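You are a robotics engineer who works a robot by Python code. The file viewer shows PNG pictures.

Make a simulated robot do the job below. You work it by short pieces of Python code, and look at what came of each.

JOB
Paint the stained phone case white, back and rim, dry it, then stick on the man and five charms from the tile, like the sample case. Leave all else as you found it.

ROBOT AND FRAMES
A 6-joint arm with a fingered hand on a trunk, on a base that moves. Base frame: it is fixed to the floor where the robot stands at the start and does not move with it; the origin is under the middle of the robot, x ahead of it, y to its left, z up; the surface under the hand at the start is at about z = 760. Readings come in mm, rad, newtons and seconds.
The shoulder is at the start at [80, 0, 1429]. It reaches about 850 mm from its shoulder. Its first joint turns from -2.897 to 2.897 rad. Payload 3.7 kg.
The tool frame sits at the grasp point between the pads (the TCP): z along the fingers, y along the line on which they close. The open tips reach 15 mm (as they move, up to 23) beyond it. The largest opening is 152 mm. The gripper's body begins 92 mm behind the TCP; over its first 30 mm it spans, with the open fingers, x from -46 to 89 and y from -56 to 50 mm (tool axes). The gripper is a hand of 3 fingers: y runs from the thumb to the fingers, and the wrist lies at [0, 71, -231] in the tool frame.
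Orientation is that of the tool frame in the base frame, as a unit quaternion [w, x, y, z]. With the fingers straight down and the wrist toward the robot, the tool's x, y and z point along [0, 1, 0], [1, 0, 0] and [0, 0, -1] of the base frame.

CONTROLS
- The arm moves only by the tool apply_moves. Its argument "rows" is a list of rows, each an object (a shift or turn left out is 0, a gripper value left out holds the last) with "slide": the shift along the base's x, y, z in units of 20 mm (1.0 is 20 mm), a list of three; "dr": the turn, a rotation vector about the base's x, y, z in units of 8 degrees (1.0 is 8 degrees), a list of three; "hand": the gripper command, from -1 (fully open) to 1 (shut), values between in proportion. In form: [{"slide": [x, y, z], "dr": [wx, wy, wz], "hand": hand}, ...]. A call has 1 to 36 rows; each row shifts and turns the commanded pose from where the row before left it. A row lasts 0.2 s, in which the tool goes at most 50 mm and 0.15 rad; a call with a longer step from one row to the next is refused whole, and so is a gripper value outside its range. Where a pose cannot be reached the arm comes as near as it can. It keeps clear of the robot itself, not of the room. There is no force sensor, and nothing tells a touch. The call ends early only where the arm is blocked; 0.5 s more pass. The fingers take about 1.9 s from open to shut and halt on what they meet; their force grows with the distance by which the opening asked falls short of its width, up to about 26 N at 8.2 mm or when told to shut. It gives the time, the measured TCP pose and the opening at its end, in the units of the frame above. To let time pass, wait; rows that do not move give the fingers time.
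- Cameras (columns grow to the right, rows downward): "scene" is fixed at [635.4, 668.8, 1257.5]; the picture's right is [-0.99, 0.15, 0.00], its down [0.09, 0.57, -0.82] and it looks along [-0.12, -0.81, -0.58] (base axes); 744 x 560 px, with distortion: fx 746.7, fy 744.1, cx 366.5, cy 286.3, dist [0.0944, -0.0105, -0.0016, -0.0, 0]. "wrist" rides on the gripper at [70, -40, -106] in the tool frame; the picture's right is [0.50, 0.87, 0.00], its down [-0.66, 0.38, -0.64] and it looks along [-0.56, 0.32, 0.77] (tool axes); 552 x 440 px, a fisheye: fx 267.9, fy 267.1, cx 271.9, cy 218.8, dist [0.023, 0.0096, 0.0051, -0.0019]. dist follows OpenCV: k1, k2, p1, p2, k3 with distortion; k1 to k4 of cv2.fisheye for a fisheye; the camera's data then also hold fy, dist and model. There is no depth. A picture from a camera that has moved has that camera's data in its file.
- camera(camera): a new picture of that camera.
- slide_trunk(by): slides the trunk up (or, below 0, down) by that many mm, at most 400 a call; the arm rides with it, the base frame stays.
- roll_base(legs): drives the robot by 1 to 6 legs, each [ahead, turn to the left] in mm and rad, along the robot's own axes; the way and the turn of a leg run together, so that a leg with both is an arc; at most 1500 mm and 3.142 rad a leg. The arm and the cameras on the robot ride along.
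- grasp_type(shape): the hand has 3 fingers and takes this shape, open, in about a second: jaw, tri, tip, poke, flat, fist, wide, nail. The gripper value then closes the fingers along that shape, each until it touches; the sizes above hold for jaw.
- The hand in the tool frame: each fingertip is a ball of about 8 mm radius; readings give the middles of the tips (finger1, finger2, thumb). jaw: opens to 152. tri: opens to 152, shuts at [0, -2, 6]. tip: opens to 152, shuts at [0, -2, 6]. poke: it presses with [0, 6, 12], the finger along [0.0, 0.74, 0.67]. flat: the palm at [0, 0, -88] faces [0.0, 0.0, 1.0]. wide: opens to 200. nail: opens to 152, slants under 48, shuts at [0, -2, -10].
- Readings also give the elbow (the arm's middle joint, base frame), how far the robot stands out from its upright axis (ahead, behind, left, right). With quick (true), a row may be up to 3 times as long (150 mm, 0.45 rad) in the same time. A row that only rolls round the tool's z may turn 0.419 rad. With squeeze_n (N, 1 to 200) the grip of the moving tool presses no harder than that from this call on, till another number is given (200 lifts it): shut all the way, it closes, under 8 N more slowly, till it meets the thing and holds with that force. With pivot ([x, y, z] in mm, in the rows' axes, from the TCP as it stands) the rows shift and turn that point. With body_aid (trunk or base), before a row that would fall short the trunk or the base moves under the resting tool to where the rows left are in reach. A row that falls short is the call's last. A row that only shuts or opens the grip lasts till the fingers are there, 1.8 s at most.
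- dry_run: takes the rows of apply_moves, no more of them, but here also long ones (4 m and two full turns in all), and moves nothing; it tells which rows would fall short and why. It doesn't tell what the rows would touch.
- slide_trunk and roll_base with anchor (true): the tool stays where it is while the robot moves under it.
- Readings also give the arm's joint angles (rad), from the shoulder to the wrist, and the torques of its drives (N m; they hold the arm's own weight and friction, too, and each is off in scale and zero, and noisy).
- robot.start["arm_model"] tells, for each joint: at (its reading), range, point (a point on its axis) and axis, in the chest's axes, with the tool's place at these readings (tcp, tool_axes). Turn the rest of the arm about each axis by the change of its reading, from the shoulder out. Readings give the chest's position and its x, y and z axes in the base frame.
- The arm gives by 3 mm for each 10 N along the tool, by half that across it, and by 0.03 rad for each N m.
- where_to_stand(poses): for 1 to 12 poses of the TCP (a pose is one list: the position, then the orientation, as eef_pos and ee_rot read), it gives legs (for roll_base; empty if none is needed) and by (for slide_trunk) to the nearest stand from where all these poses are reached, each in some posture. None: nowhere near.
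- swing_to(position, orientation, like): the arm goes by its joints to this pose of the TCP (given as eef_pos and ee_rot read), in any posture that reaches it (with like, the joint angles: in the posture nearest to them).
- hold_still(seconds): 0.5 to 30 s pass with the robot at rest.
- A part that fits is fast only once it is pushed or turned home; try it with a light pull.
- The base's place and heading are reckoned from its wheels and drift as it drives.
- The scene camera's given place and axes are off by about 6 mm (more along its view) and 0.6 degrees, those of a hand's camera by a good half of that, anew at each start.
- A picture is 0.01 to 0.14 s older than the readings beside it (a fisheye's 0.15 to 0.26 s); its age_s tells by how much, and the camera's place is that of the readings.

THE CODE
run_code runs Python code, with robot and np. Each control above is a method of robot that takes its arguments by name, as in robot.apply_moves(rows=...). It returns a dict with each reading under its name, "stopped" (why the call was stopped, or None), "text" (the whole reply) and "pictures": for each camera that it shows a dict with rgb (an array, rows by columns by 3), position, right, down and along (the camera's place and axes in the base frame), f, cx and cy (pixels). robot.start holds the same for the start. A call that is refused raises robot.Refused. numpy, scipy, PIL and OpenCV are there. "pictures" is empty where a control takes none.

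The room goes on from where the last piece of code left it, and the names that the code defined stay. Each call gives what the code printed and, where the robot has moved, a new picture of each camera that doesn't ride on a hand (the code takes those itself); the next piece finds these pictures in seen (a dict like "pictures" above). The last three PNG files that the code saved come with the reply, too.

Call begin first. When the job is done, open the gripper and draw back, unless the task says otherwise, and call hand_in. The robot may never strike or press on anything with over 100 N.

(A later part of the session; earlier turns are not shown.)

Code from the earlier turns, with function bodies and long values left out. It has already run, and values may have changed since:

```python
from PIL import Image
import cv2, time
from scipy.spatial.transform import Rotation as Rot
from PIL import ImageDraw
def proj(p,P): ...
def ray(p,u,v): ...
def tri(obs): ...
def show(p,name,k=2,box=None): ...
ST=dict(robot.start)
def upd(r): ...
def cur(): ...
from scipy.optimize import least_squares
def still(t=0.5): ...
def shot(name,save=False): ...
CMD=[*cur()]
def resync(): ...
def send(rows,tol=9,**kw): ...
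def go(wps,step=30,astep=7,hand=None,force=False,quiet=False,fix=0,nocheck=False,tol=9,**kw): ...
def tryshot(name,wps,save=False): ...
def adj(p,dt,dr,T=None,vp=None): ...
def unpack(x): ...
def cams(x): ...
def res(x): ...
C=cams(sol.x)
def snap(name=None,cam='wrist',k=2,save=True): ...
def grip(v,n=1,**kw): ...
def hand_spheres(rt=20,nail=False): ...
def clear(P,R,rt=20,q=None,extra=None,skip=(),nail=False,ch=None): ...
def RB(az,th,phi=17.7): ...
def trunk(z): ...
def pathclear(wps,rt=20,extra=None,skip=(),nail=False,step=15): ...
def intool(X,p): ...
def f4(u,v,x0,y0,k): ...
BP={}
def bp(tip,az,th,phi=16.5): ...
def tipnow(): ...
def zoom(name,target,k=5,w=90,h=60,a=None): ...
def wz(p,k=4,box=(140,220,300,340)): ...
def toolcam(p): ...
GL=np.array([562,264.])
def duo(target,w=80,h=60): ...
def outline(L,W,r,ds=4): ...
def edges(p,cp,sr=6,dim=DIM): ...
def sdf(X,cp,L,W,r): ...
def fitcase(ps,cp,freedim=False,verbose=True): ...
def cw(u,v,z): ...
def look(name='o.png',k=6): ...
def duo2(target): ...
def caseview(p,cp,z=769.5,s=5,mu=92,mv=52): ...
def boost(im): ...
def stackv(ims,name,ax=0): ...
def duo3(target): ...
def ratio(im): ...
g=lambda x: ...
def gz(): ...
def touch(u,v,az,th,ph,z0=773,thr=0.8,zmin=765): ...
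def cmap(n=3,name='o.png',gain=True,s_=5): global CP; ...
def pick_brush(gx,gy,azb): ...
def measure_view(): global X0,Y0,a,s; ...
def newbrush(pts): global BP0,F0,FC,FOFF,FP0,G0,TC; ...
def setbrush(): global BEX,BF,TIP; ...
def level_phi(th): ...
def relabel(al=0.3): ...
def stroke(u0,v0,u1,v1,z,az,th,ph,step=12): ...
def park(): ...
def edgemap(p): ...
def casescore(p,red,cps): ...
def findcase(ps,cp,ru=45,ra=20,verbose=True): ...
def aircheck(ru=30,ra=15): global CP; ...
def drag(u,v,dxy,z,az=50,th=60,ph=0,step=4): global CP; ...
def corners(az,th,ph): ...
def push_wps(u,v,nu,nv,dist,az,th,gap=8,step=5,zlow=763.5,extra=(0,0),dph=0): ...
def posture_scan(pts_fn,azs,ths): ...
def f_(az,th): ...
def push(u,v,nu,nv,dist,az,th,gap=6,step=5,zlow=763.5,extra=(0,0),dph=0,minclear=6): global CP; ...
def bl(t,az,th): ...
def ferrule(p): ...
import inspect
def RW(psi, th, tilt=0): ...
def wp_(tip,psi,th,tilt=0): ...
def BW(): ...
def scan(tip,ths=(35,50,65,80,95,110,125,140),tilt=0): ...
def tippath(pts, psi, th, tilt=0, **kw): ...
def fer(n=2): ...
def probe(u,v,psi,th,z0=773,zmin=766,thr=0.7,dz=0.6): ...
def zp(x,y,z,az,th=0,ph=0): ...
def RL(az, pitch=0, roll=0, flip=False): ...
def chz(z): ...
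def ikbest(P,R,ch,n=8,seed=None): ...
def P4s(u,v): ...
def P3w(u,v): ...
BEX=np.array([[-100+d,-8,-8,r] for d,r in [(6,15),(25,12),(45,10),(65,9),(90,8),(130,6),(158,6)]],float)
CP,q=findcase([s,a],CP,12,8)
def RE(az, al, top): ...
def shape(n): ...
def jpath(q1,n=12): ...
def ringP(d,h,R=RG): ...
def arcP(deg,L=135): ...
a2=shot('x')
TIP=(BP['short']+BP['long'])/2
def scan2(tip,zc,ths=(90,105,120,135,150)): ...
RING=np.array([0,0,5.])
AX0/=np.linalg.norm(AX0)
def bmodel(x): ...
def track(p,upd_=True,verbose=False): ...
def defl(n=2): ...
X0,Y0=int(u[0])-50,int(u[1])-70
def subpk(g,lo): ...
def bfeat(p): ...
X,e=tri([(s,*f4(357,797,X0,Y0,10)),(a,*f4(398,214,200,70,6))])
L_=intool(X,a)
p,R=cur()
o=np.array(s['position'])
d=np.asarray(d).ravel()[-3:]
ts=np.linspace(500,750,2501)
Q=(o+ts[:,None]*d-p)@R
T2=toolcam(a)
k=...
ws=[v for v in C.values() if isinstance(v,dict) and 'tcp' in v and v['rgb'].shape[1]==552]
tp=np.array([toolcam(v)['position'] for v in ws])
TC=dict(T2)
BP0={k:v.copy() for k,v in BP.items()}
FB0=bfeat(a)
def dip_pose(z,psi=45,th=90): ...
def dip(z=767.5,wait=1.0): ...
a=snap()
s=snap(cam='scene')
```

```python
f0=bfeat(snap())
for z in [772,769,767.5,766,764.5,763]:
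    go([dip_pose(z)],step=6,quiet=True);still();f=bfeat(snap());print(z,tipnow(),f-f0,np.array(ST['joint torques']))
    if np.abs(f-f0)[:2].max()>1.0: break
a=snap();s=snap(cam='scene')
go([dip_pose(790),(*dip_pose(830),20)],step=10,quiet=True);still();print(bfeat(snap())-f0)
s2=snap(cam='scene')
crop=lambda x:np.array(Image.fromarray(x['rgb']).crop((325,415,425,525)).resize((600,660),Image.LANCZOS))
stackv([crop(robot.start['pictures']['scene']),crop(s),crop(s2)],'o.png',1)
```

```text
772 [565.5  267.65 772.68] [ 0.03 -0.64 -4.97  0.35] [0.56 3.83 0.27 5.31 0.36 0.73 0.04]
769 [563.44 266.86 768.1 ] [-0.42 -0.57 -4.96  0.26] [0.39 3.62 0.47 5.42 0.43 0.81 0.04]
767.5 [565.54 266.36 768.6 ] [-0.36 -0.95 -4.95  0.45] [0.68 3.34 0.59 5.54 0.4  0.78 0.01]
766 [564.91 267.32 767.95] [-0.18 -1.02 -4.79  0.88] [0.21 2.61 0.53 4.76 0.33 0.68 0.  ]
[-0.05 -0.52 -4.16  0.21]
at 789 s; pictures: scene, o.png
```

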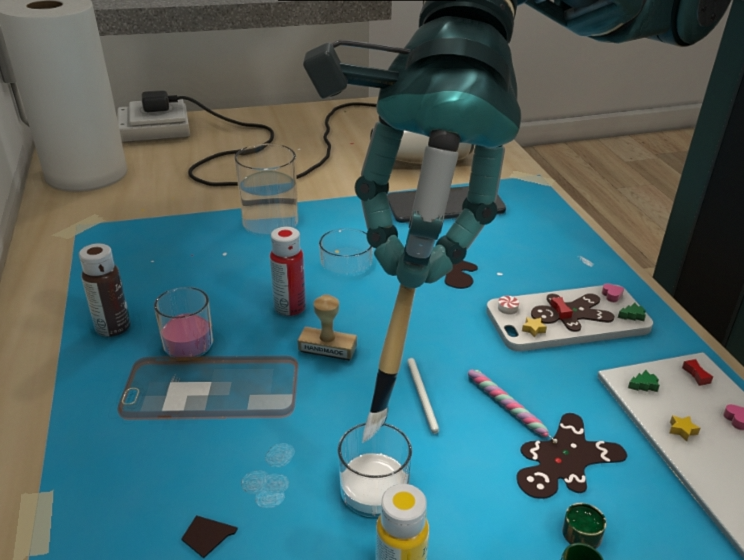

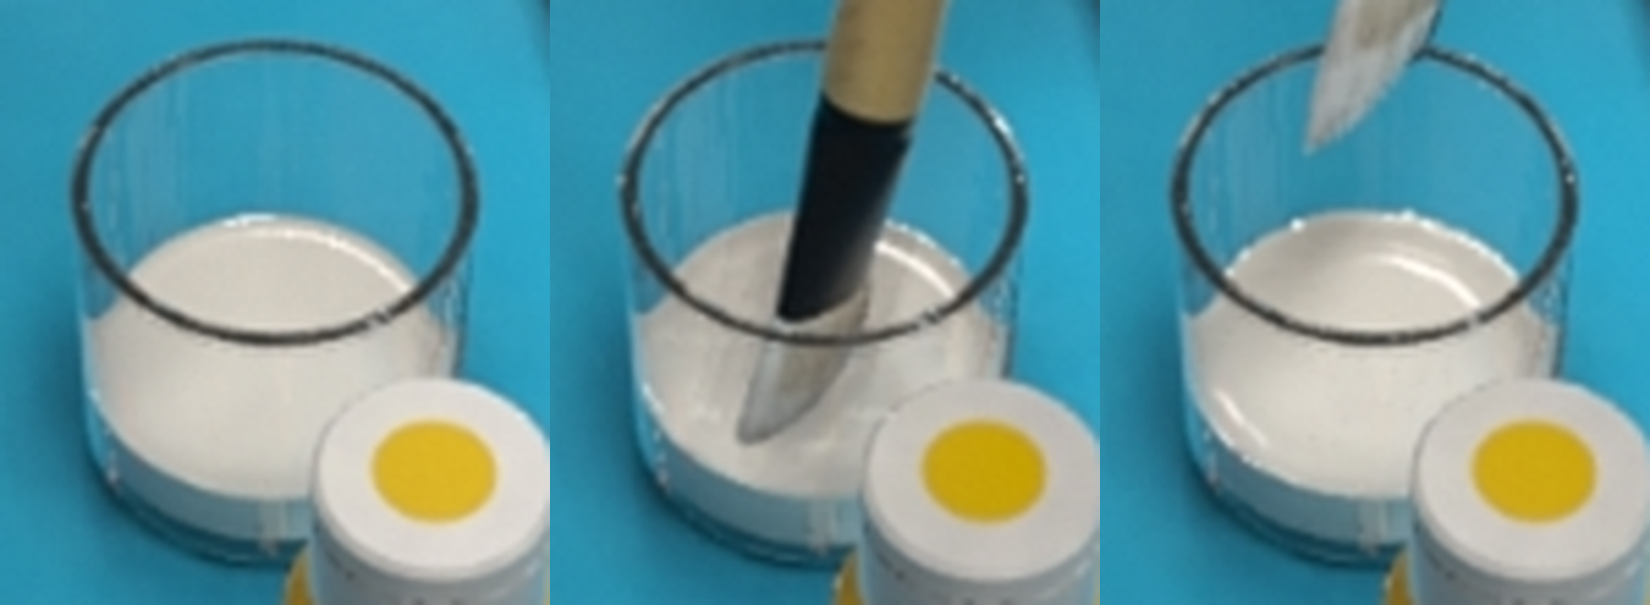

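```python
def track(p,upd_=True,verbose=False):
    F=bfeat(p);m0=bmodel([0,0,0])[1]
    r=least_squares(lambda x:(bmodel(x)[1]-m0-(F-FB0))*[1,1,0,1],[0,0,0.],x_scale=[.01,.01,1])
    f=bmodel(r.x)[0];new={k:f(v) for k,v in BP0.items()};d=(new['short']+new['long'])/2-TIP
    if verbose: print('feat',F-FB0,'tip moved',d,'slide in',r.x[2])
    if upd_:
        if np.linalg.norm(d)>15: raise Exception('brush moved %s %s'%(d,r.fun))
        BP.update(new);setbrush()
    return d
print(track(snap(),False,True))
def wdefl(n=2): return cur()[1]@defl(n)
def probe(P,psi,th,z0=773.5,zmin=766,thr=0.8,dz=0.7):
    at=lambda z:wp_((P[0],P[1],z),psi,th)
    go([at(z0+5)],step=25,quiet=True);go([at(z0)],step=3,quiet=True);still();d0=wdefl();t0=np.array(ST['joint torques'])
    z=z0
    while z>zmin:
        z-=dz;go([at(z)],step=3,quiet=True);still();d=wdefl()-d0
        print('%.1f'%z,tipnow()[2].round(1),d,np.array(ST['joint torques'])-t0)
        if np.linalg.norm(d)>thr: break
    return z,d0
psi,th=22,118
P=cw(-5,-15,0)
wp=[wp_((P[0],P[1]+30,830),psi,th),wp_((P[0],P[1],790),psi,th),wp_((P[0],P[1],769),psi,th),wp_((P[0],P[1]+50,769),psi,th)]
print(pathclear(wp,12,BEX))
go(wp[:2],step=25)
z,d0=probe(P,psi,th)
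```

```text
feat [ 0.91 -0.93  0.98 -0.41] tip moved [1.37 0.46 0.43] slide in -0.42904990966604606
[1.37 0.46 0.43]
((np.float64(28.6), 'whiteg', 22, array([543., 225., 962.])), np.float64(0.0), array([-0.78, -0.  ,  0.  ,  1.72, -0.34, -0.92,  2.8 ]))
t 791.6 at [622.2 147.4 908.7] err [-1.33 -0.61  0.2 ] aerr [-0.05  0.31 -0.13] gap 9.5 q [-0.64 -0.09  0.    1.9  -0.21 -0.98  2.62]
772.8 774.7 [-0.   -0.07  0.37] [-0.12  0.11  0.05  0.05  0.    0.02  0.04]
772.1 773.4 [-0.07 -0.29 -0.24] [ 0.04 -0.22 -0.05  0.17 -0.01  0.05  0.  ]
771.4 772.4 [ 1.6   4.5  -1.11] [ 0.24  0.06 -0.61  0.54  0.03  0.03  0.06]
at 797 s; pictures: scene
```

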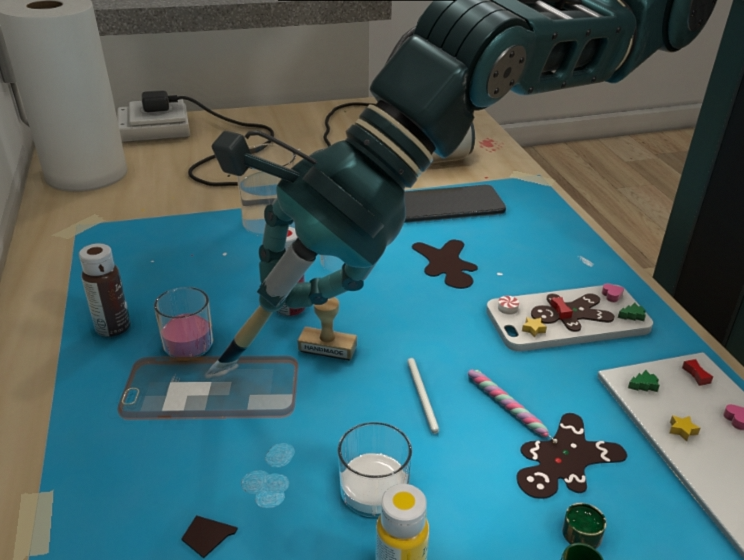

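```python
ims=[]
for i in range(3):
    a=snap();F=bfeat(a);print(F)
    I=Image.fromarray(np.clip(a['rgb']*1.6,0,255).astype(np.uint8)).crop((240,95,310,255)).resize((490,1120),Image.BICUBIC);D=ImageDraw.Draw(I)
    D.line([((F[0]-240+.5)*7,(146-95)*7),((F[0]-240+.5)*7,(160-95)*7)],fill='red');D.line([(150,(F[1]-95+.5)*7),(320,(F[1]-95+.5)*7)],fill='red');D.line([(150,(F[3]-95+.5)*7),(320,(F[3]-95+.5)*7)],fill='red')
    ims.append(np.array(I))
stackv(ims,'o.png',1)
im=a['rgb'].astype(float);print(np.round((im[...,0]-im[...,2])[146:160,255:295].mean(0)));print(np.round(im[146:160,255:295,0].mean(0)))
```

```text
[278.24 132.91 271.25 241.87]
[278.24 132.81 271.21 241.79]
[273.92 131.41 271.24 241.89]
[-60. -62. -63. -64. -65. -65. -64. -57. -44. -27. -11.   1.   9.  14.  19.  22.  25.  28.  30.  33.  36.  39.  42.  45.  47.  47.  43.  34.  16. -11. -40.
 -59. -62. -46. -22.  -5.  -8. -31. -63. -89.]
[ 60.  60.  59.  58.  58.  58.  59.  63.  69.  75.  78.  81.  84.  86.  88.  90.  93.  96.  99. 102. 106. 109. 113. 119. 123. 126. 128. 127. 118.  96.  70.
  52.  50.  60.  73.  80.  79.  70.  56.  42.]
at 797 s; pictures: o.png
```

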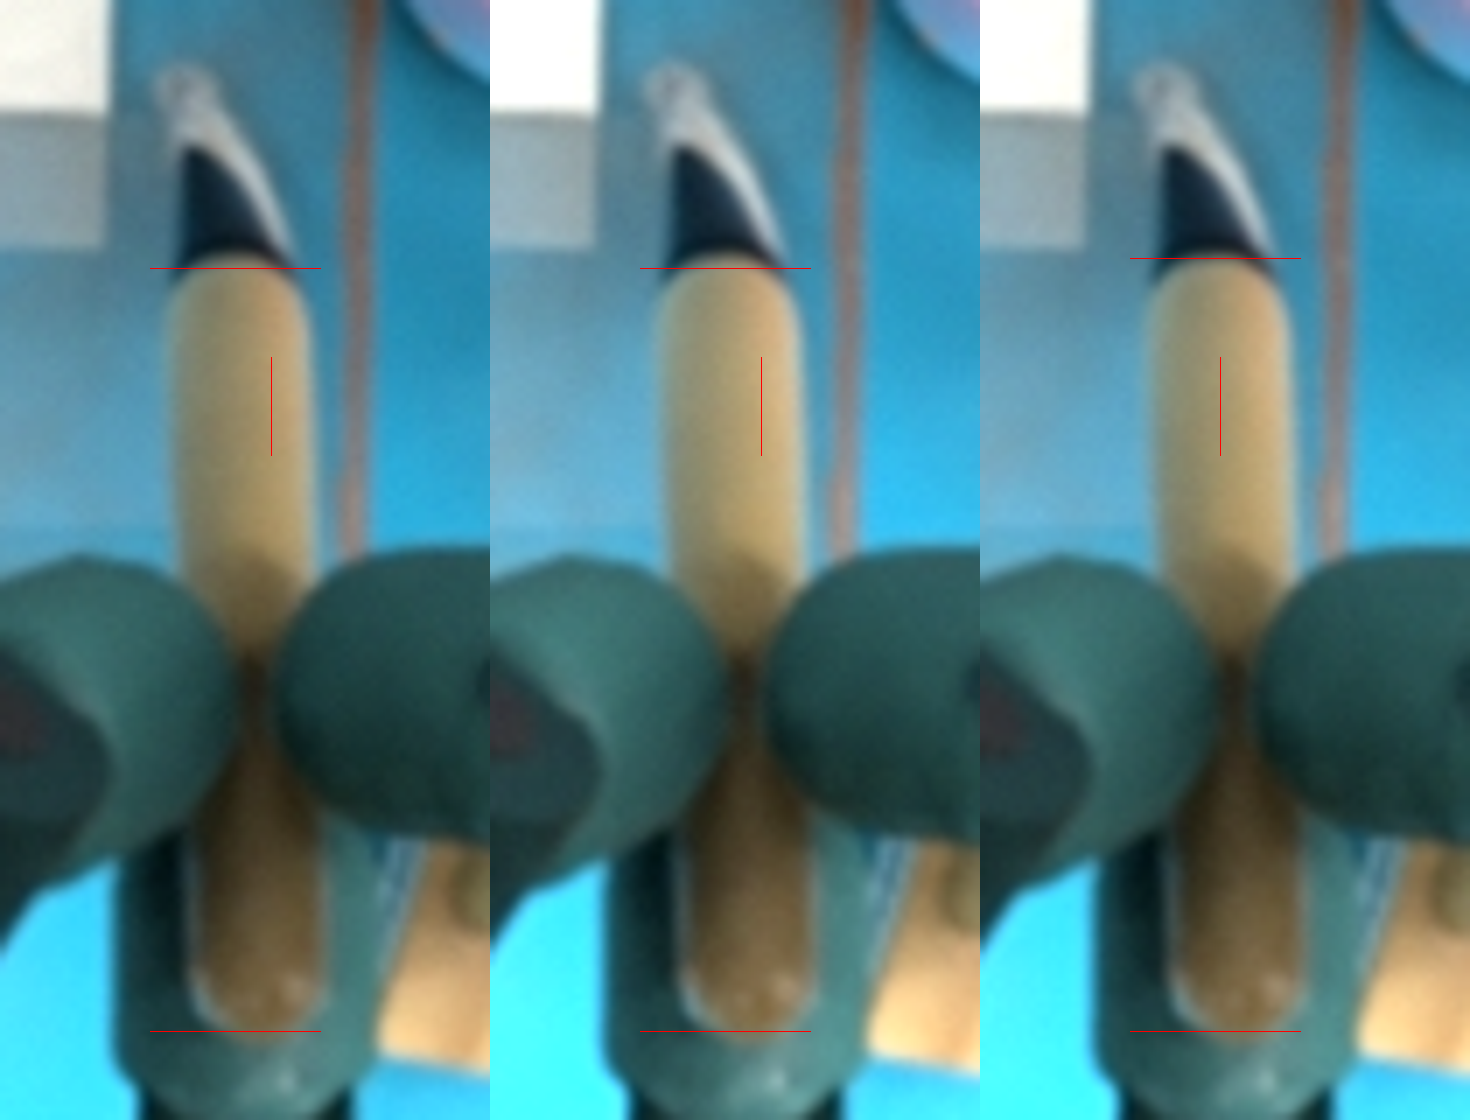

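```python
FCN=np.array([271,125])
def bfeat(p):
    im=cv2.GaussianBlur(p['rgb'].astype(np.float32),(0,0),0.5);v=im.sum(2)
    x0,y0=FCN[0]-20,FCN[1]-20;sub=v[y0:y0+38,x0:x0+42]
    sm=cv2.GaussianBlur(sub,(0,0),1.5);j,i=np.unravel_index(sm.argmin(),sm.shape);ref=sm.min()
    hi=np.percentile(sub,40);w=np.clip((ref+0.7*(hi-ref)-sub)/(0.4*(hi-ref)),0,1)
    n,lab=cv2.connectedComponents((w>0.3).astype(np.uint8));m=cv2.dilate((lab==lab[j,i]).astype(np.uint8),np.ones((3,3),np.uint8));w=w*m
    yy,xx=np.mgrid[:38,:42];cx,cy=(w*xx).sum()/w.sum()+x0,(w*yy).sum()/w.sum()+y0
    y=im[...,0]-im[...,2];pr=y[228:300,272:279].mean(1);bot=subpk(-np.gradient(pr)[:34],228)
    return np.array([cx,cy,w.sum(),bot])
FB0=bfeat(C['bm']);print(FB0,bfeat(a2)-FB0,[bfeat(snap())-FB0 for i in range(3)])
def bmodel(x):
    Rr=Rot.from_rotvec([x[0],x[1],0]).as_matrix();f=lambda v:RING+Rr@(v-RING+AX0*x[2])
    return f,np.r_[proj(TC,f(RING-AX0*108)),proj(TC,f(RING+AX0*25))]
z,d0=probe(P,psi,th,z0=772.5)
```

```text
[270.82 126.47 166.33 244.12] [ -1.9   -0.2  -33.63  -1.46] [array([ -0.72,  -0.94, -27.75,  -1.34]), array([ -0.71,  -0.95, -28.07,  -1.3 ]), array([ -0.72,  -0.95, -27.73,  -1.24])]
771.8 772.5 [0.14 0.01 0.04] [ 0.09 -0.01  0.02 -0.09 -0.05  0.04 -0.01]
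771.1 772.2 [ 0.06  0.01 -0.08] [ 0.04 -0.21  0.63  0.22 -0.05  0.03 -0.01]
770.4 771.1 [ 0.53 -0.4   0.31] [-0.15  0.05  0.49  0.17 -0.03  0.06  0.02]
769.7 771.1 [-0.61 -1.16  0.43] [-0.09 -0.24  0.24  0.05 -0.08  0.04  0.01]
at 804 s; pictures: scene
```

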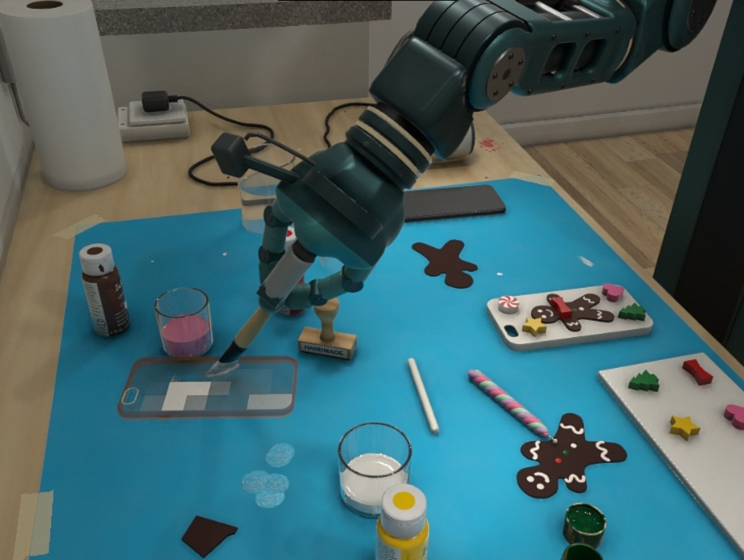

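```python
def casenow(ru=20,ra=10):
    global CP
    c,q=findcase([snap(cam='scene')],CP,ru,ra,False);d=c-CP;CP=c
    if q<0.3: raise Exception('case lost %s %.2f'%(c,q))
    return d
print(casenow(8,5),CP)
at=lambda dy,z:wp_((P[0],P[1]+dy,z),psi,th)
go([at(0,768.7)],step=3,quiet=True);still();print(wdefl()-d0,casenow(8,5))
go([at(20,768.7)],step=4,quiet=True);still();CP[1]+=10;print(wdefl()-d0,casenow()+[0,10,0])
go([at(40,768.7)],step=4,quiet=True);still();CP[1]+=10;print(wdefl()-d0,casenow()+[0,10,0])
go([at(40,780),at(90,800)],step=10,quiet=True);still();print(wdefl()-d0,casenow(),CP)
s=look('o.png')
```

```text
[ 0.58  0.01 -0.24] [695.08 121.89  -7.32]
[ 0.86 -1.96  1.3 ] [ 0.56 -0.4   0.03]
[ 0.27 -3.96  2.15] [ 0.48 -0.08  0.11]
[ 1.63 -3.02  2.35] [-0.11  0.5  -0.14]
[-0.62 -0.91  0.34] [-0.06  0.06  0.07] [695.94 121.98  -7.26]
at 813 s; pictures: scene, o.png
```

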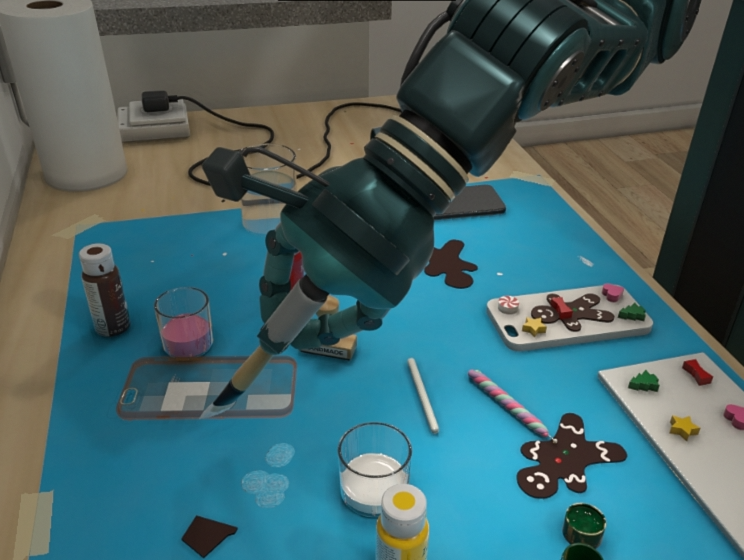

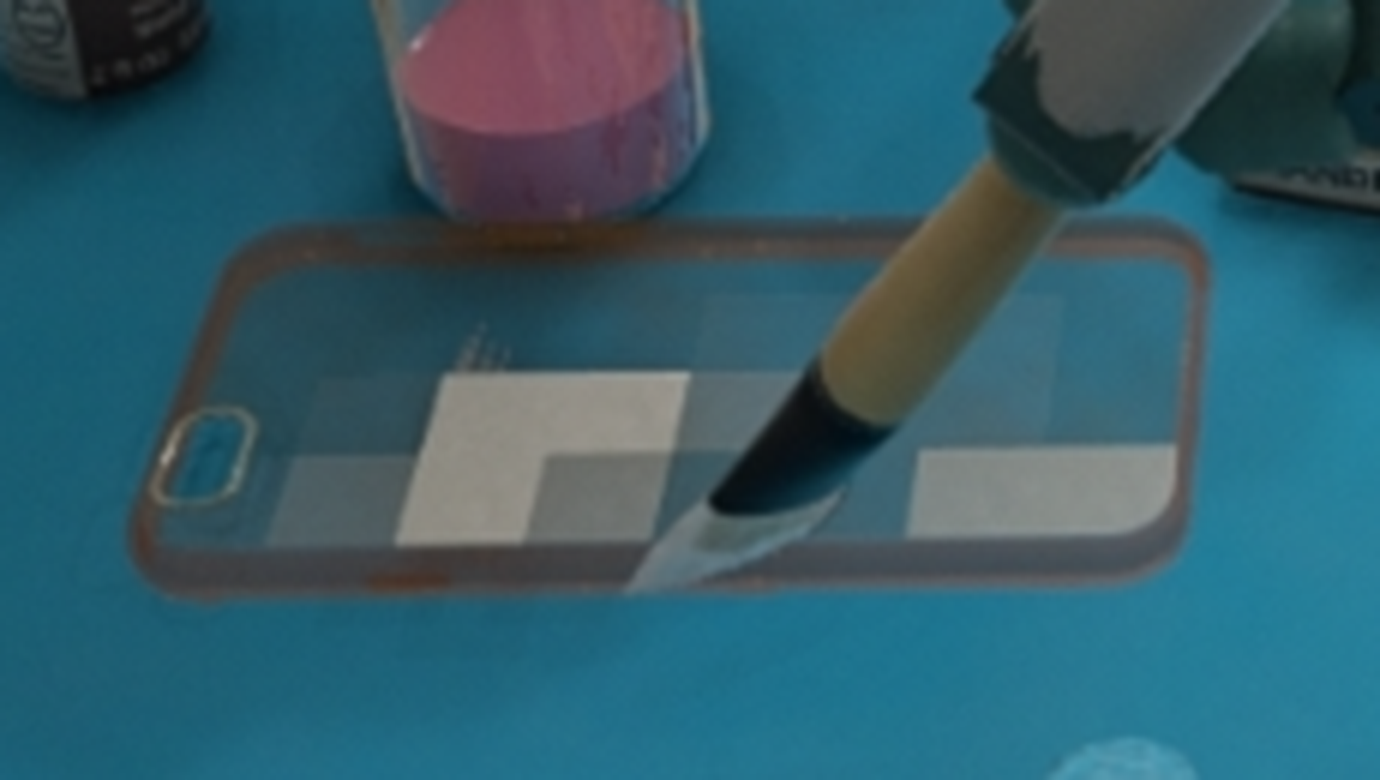

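```python
UB=[-76,-57,-38,-19,0,19,38,57,76];VB=[-36,-18,0,18,36]
def cells(ps=None,show_=True):
    ps=ps or [snap(cam='scene') for i in range(2)]
    M=np.zeros((8,4))
    for p in ps:
        im=p['rgb'].astype(np.float32)
        for i in range(8):
            for j in range(4):
                uu,vv=np.meshgrid(np.linspace(UB[i]+5,UB[i+1]-5,5),np.linspace(VB[j]+5,VB[j+1]-5,5))
                X=np.array([cw(u,v,769.7) for u,v in zip(uu.ravel(),vv.ravel())]);px=np.array([proj(p,x) for x in X]).astype(np.float32)
                c=np.median(cv2.remap(im,px[None,:,0],px[None,:,1],cv2.INTER_LINEAR)[0],0);M[i,j]+=c[0]/c[1]/len(ps)
    if show_:
        print('   v:  27    9   -9  -27')
        for i in range(7,-1,-1): print('%5.1f'%((UB[i]+UB[i+1])/2),' '.join('%4d'%(100*x) for x in M[i,::-1]))
    return M
def away(): 
    t=tipnow();go([wp_((t[0],t[1],790),psi,th),wp_((640,260,835),40,100)],step=25,quiet=True);still()
def pull(u0,v0,u1,v1,z,step=12,ps=None,t_=None):
    global CP
    ps=psi if ps is None else ps;t_=th if t_ is None else t_
    B=lambda u,v,zz:wp_(cw(u,v,zz),ps,t_)
    if tipnow()[2]>800: go([B(u0,v0,825)],step=30,quiet=True)
    go([B(u0,v0,779)],step=25,quiet=True);still();d0=wdefl(1)
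    go([(*B(u0,v0,z),4),(*B(u1,v1,z),step)],quiet=True);d=wdefl(1)-d0
    go([B(u1,v1,781)],step=6,quiet=True);still();r=wdefl(1)-d0
    L=np.hypot(u1-u0,v1-v0);m=casenow(min(45,L+6),15)
    print('t%.0f z %.1f defl'%(ST['t'],z),d,'rest',r,'case moved',m,'gap',ST['finger_gap'])
away();M0=cells()
pull(-9,-25,-9,22,766.5);away();M1=cells()
s=look('o.png')
```

```text
v:  27    9   -9  -27
 66.5   59   54   49   94
 47.5   83   60   48   87
 28.5  101  102   42   92
  9.5   95  102   55   84
 -9.5   64   82   55   79
-28.5   59   60   53   76
-47.5   93   64   55   79
-66.5   75   71   51   90
t821 z 766.5 defl [ 2.29 -5.03  3.26] rest [ 0.89 -2.8   1.46] case moved [ 2.77 -1.42  0.18] gap 10.8
   v:  27    9   -9  -27
 66.5   60   50   50   96
 47.5   83   60   49   83
 28.5  101  102   44   92
  9.5   95  102   55   87
 -9.5   65   82   55   78
-28.5   59   60   53   82
-47.5   93   64   55   80
-66.5   75   65   44   89
at 824 s; pictures: scene, o.png
```

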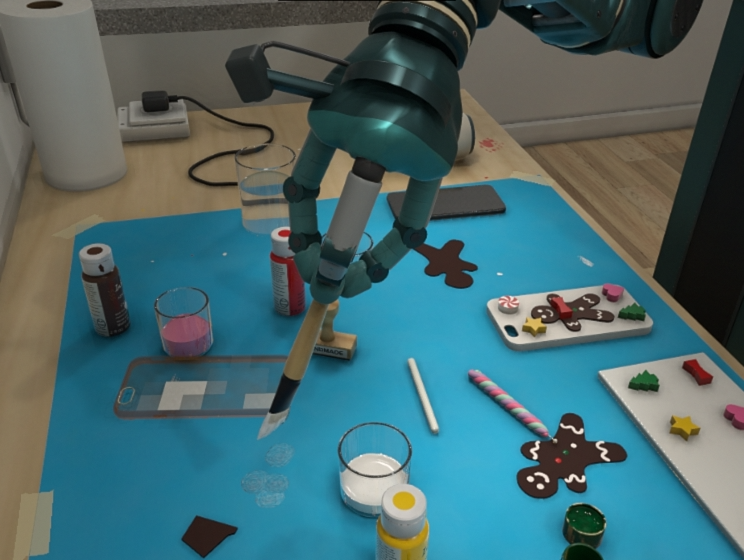

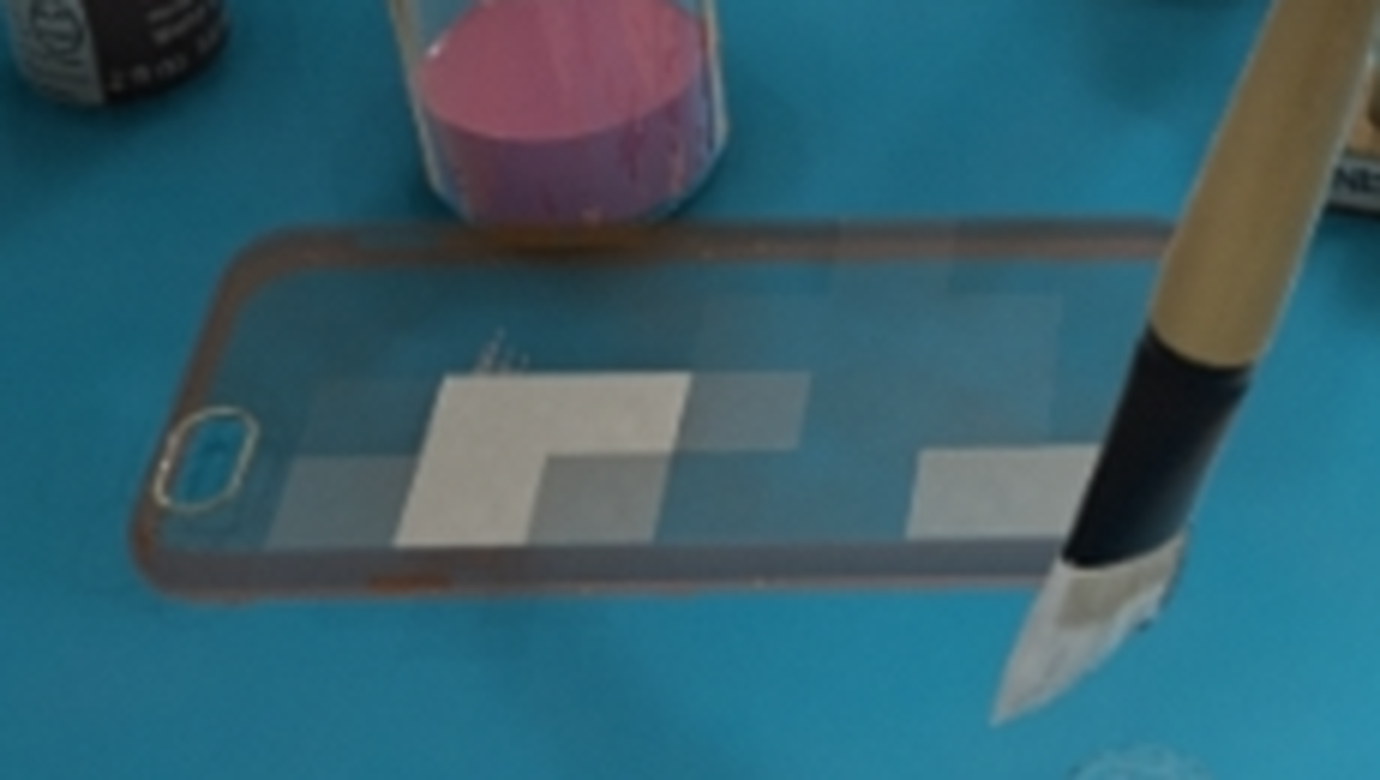

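```python
print(track(snap(),True,True))
psi,th=30,90
P=cw(32,-14,0);at=lambda z,dx=0,dy=0:wp_((P[0]+dx,P[1]+dy,z),psi,th)
print(pathclear([at(830),at(767)],12,BEX))
go([at(835),at(778)],step=25,quiet=True);still();d0=wdefl();t0=np.array(ST['joint torques'])
for z in [771,769.5,768,766.5]:
    go([at(z)],step=3,quiet=True);still();print(z,tipnow(),wdefl()-d0,np.array(ST['joint torques'])-t0)
still(1.5);a=snap();s=snap(cam='scene')
go([at(782)],step=5,quiet=True);still();print(wdefl()-d0,casenow(8,5))
def away(): 
    t=tipnow();go([(CMD[0]+[0,0,max(1,825-t[2])],None),wp_((590,265,838),45,90)],step=30,quiet=True);still()
away();M1=cells()
show(s,'b.png',8,(130,320,250,430))
s=look('o.png')
```

```text
feat [ 2.01 -0.62 -0.31 -1.21] tip moved [1.38 1.7  0.85] slide in -0.82804250548002
[1.38 1.7  0.85]
((np.float64(0.9), 'pinkg', 23, array([691.,  79., 901.])), np.float64(0.0), array([ 0.06,  0.1 ,  0.  ,  1.67,  0.83, -1.24,  1.9 ]))
771 [730.23 100.33 771.84] [-0.16  0.21  0.06] [-0.23  0.56  0.01 -0.08 -0.01 -0.05  0.03]
769.5 [730.03 101.43 770.04] [0.06 0.31 0.23] [-0.22 -0.81  0.36 -0.5  -0.26 -0.18  0.01]
768 [730.42 101.68 769.83] [0.17 0.66 0.49] [-0.12 -1.6  -0.03 -1.19 -0.37 -0.19  0.03]
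766.5 [729.49 102.03 769.61] [ 0.39 -0.11  0.83] [-0.07 -2.43  0.22 -2.76 -0.6  -0.38  0.01]
[0.34 0.59 0.26] [ 0.07  0.22 -0.07]
   v:  27    9   -9  -27
 66.5   57   48   49   93
 47.5   80   59   48   81
 28.5  102  101   46   87
  9.5   94  102   55   91
 -9.5   67   83   57   76
-28.5   58   60   53   82
-47.5   93   63   55   76
-66.5   94   53   43   81
at 839 s; pictures: scene, b.png, o.png
```

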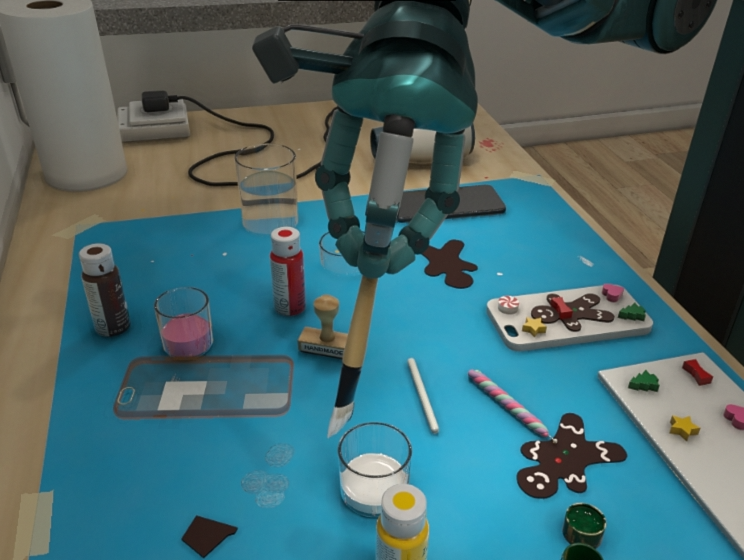

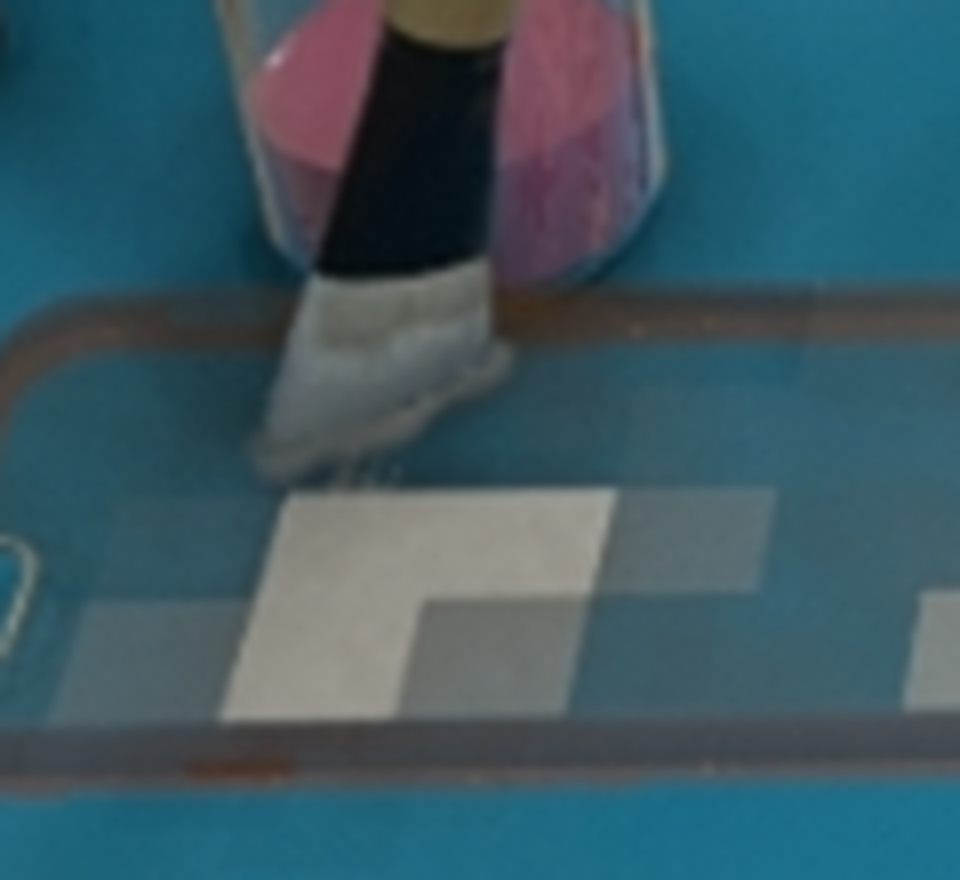

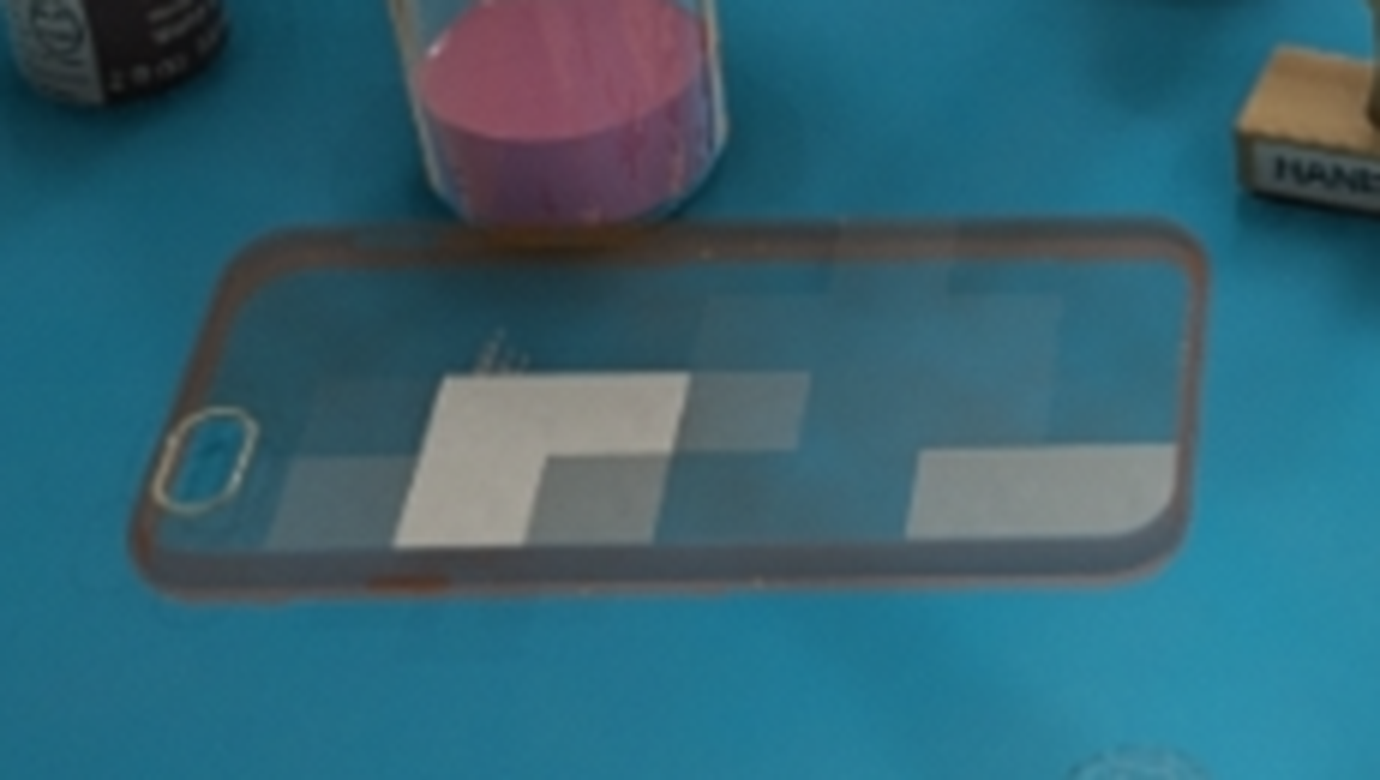

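```python
def dip(z=768.8,wait=0.6,stir=1):
    t=tipnow()
    if t[2]<825: go([(CMD[0]+[0,0,830-t[2]],None)],step=25,quiet=True)
    go([dip_pose(830)],step=30,quiet=True)
    P,R=dip_pose(z);wp=[dip_pose(785),(P,R,6)]
    for k in range(stir): wp+=[(P+[4,-4,0],R,6),(P+[-4,4,0],R,6),(P,R,6)]
    go(wp,step=15,quiet=True);still(wait)
    go([dip_pose(790),(*dip_pose(830),20)],step=10,quiet=True)
dip(stir=2);still();print(track(snap(),True,True))
psi,th=22,118
B=lambda u,v,zz:wp_(cw(u,v,zz),psi,th)
print(pathclear([B(47,0,830),B(47,-25,768),B(47,18,768)],12,BEX))
go([B(47,0,830),B(47,-24,779)],step=25,quiet=True);still();d0=wdefl()
wp=[]
for k in range(10): wp+=[(*B(47,-24,772),20),(*B(47,-18,767.5),6),(*B(47,16,767.5),12),(*B(47,19,776),9),(*B(47,-24,776),25)]
go(wp,quiet=True);still();print(wdefl()-d0,casenow(15,8))
away();M1=cells()
s=look('o.png')
```

```text
feat [  1.97  -0.63 -13.32  -1.8 ] tip moved [-0.16  0.04  0.35] slide in -1.178109372492982
[-0.16  0.04  0.35]
((np.float64(1.6), 'pinkg', 22, array([678., 131., 888.])), np.float64(0.0), array([-0.59,  0.08,  0.  ,  1.62, -0.16, -0.85,  2.57]))
[ 0.74 -1.38  0.34] [6.04 0.91 2.02]
   v:  27    9   -9  -27
 66.5   59   51   48   91
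 47.5   79   59   47   82
 28.5  102  102   47   85
  9.5   95  102   55   87
 -9.5   66   84   57   83
-28.5   59   59   54   83
-47.5   92   63   54   78
-66.5   94   52   42   76
at 874 s; pictures: scene, o.png
```

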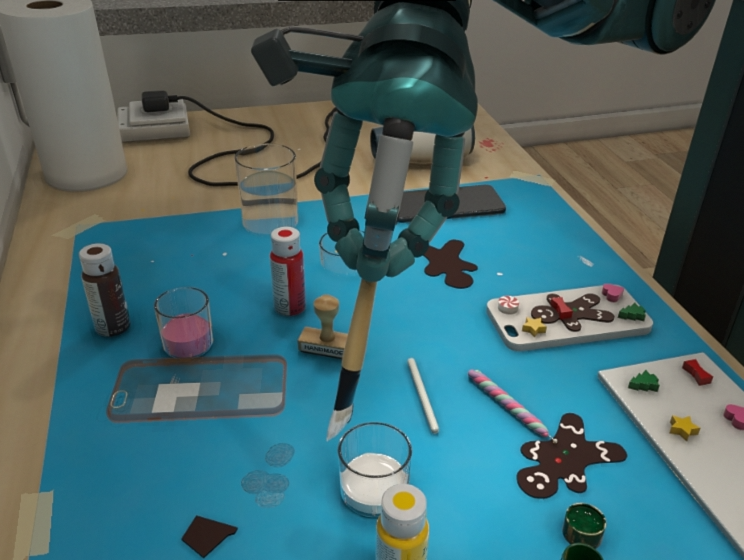

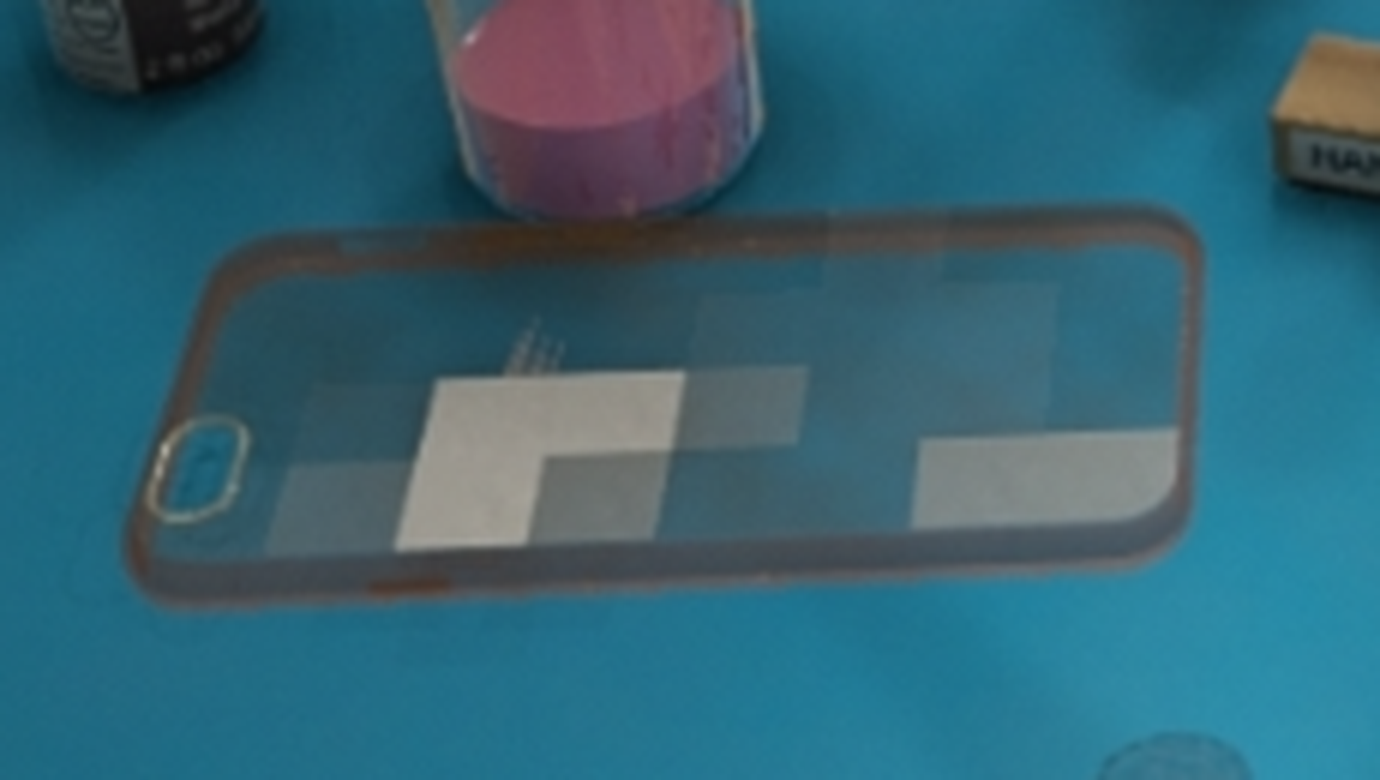

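```python
print(track(snap(),True,True))
psi,th=20,62
B=lambda u,v,zz:wp_(cw(u,v,zz),psi,th)
ax=RW(psi,th)@BW().T@BF[:,0];print(ax,np.degrees(np.arccos(ax[2])))
P=cw(-8,0,0);dr=-ax[:2]/np.linalg.norm(ax[:2]);print(dr)
at=lambda d,z:wp_((P[0]+dr[0]*d,P[1]+dr[1]*d,z),psi,th)
print(pathclear([at(20,835),at(0,780),at(0,768),at(40,768)],12,BEX))
go([at(20,835),at(0,778)],step=25,quiet=True);still();d0=wdefl();t0=np.array(ST['joint torques'])
for z in [771.5,770.5,769.5]:
    go([at(0,z)],step=3,quiet=True);still();print(z,tipnow(),wdefl()-d0,np.array(ST['joint torques'])-t0,casenow(8,5))
for d in [8,16]:
    go([at(d,769.5)],step=3,quiet=True);still();print(d,tipnow(),wdefl()-d0,np.array(ST['joint torques'])-t0,casenow(15,8))
s=look('o.png')
```

```text
feat [  3.38  -1.07 -22.73  -3.29] tip moved [0.82 1.28 0.97] slide in -2.149510734112171
[0.82 1.28 0.97]
[-0.15 -0.53  0.84] 33.15454330635369
[0.27 0.96]
((np.float64(10.3), 'pinkg', 24, array([677.,  46., 887.])), np.float64(0.0), array([ 0.23,  0.16,  0.  ,  1.36,  1.24, -1.23,  1.94]))
771.5 [696.83 121.11 771.82] [ 0.29 -0.11 -0.01] [ 0.25  0.11  0.08 -0.43 -0.03 -0.05  0.06] [ 0.01 -0.05  0.03]
770.5 [697.26 121.97 771.29] [0.19 0.31 0.29] [ 0.59  0.39 -0.06 -0.78  0.02  0.    0.02] [ 0.04  0.27 -0.01]
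769.5 [697.52 121.46 770.52] [0.52 2.   1.37] [ 0.43  0.15  0.08 -0.79 -0.12 -0.04  0.01] [0.15 1.11 0.2 ]
8 [699.12 128.56 769.82] [-0.25  1.85  1.27] [ 0.35  0.41  0.34 -0.85 -0.03 -0.01  0.07] [ 1.67  7.17 -0.44]
16 [700.22 136.48 770.29] [0.1  2.1  1.49] [ 0.42  0.02 -0.06 -0.72 -0.09  0.03  0.  ] [ 1.59  8.23 -0.78]
at 886 s; pictures: scene, o.png
```

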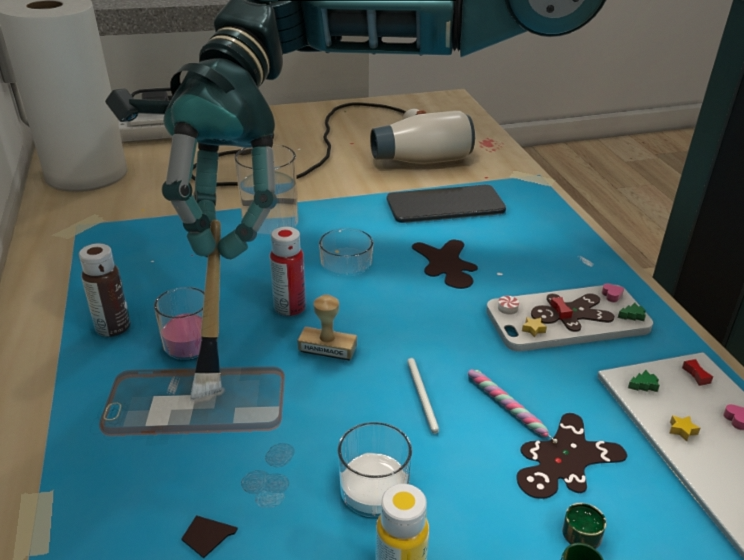

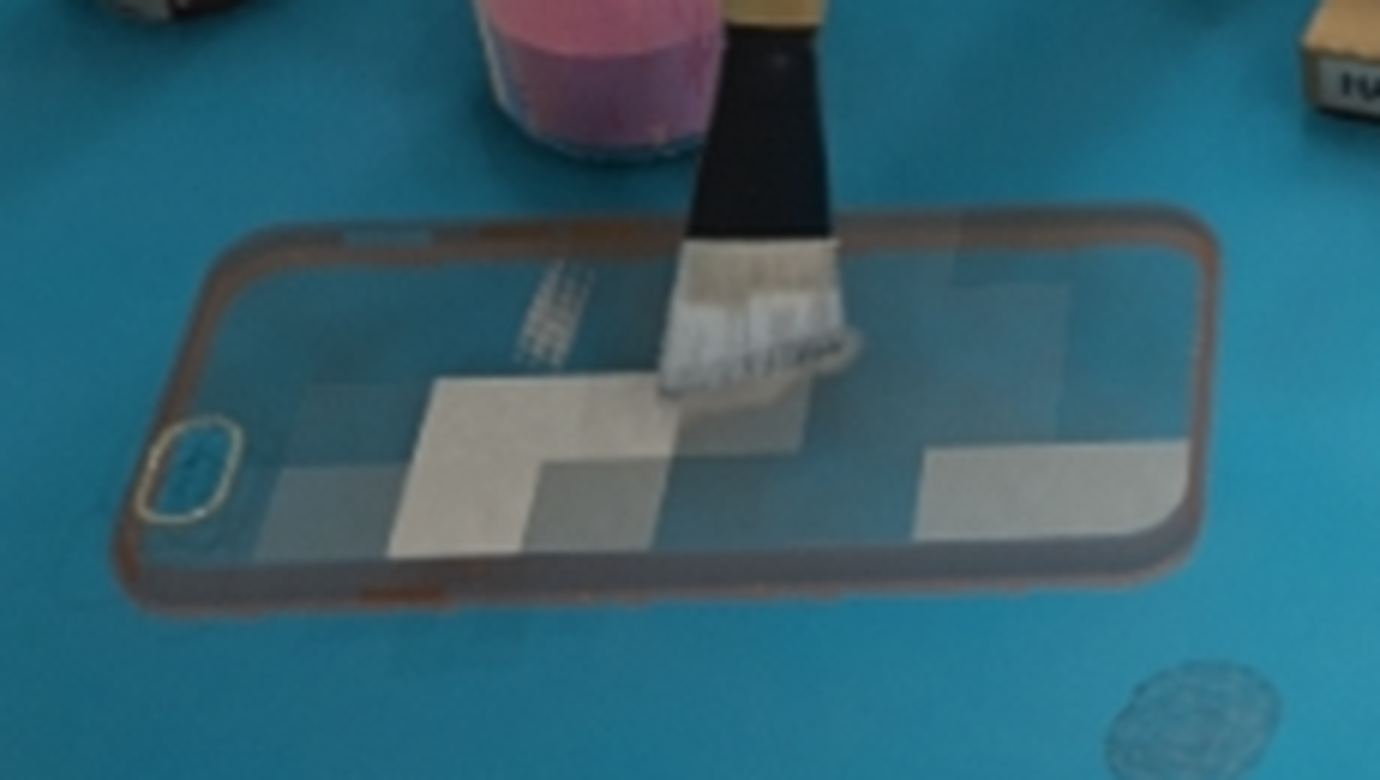

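```python
go([at(48,769.5)],step=5,quiet=True);still();CP=CP+[8,30,0];print(casenow(15,10),CP)
go([at(48,785)],step=6,quiet=True);still();print(wdefl()-d0);print(track(snap(),True,True))
def Rup(psi):
    # brush axis vertical, wide side along psi
    a=BF[:,0];w=BP['long']-BP['short'];w=w-a*(a@w);w/=np.linalg.norm(w)
    W=np.array([np.cos(np.radians(psi)),np.sin(np.radians(psi)),0]);Z=np.array([0,0,1.])
    return np.stack([Z,W,np.cross(Z,W)],1)@np.stack([a,w,np.cross(a,w)],1).T
Ru=Rup(20);Pc=cw(-30,0,0)
upP=lambda z:(np.r_[Pc[:2],z]-Ru@BP['long'],Ru)
print(pathclear([upP(790),upP(770),upP(730)],12))
go([upP(795),upP(776)],step=15)
a=shot('x');show(a,'b.png',4,(200,70,360,330))
```

```text
[-1.24 -1.78 -3.15] [715.04 166.63  -9.28]
[-1.26  0.25  0.03]
feat [  3.49  -0.9  -12.39  -3.  ] tip moved [-0.02  0.15 -0.21] slide in -1.9423825763130438
[-0.02  0.15 -0.21]
((np.float64(76.9), 'pinkg', 11, array([687., 103., 909.])), np.float64(0.0), array([-0.29,  0.24,  0.  ,  1.5 ,  0.42, -1.17,  2.5 ]))
t 891.7 at [673.1 165.  924.3] err [-0.1  -0.47  1.05] aerr [-0.17  0.18 -0.19] gap 10.1 q [-0.29  0.25  0.    1.66  0.4  -1.33  2.58]
at 892 s; pictures: scene, b.png
```

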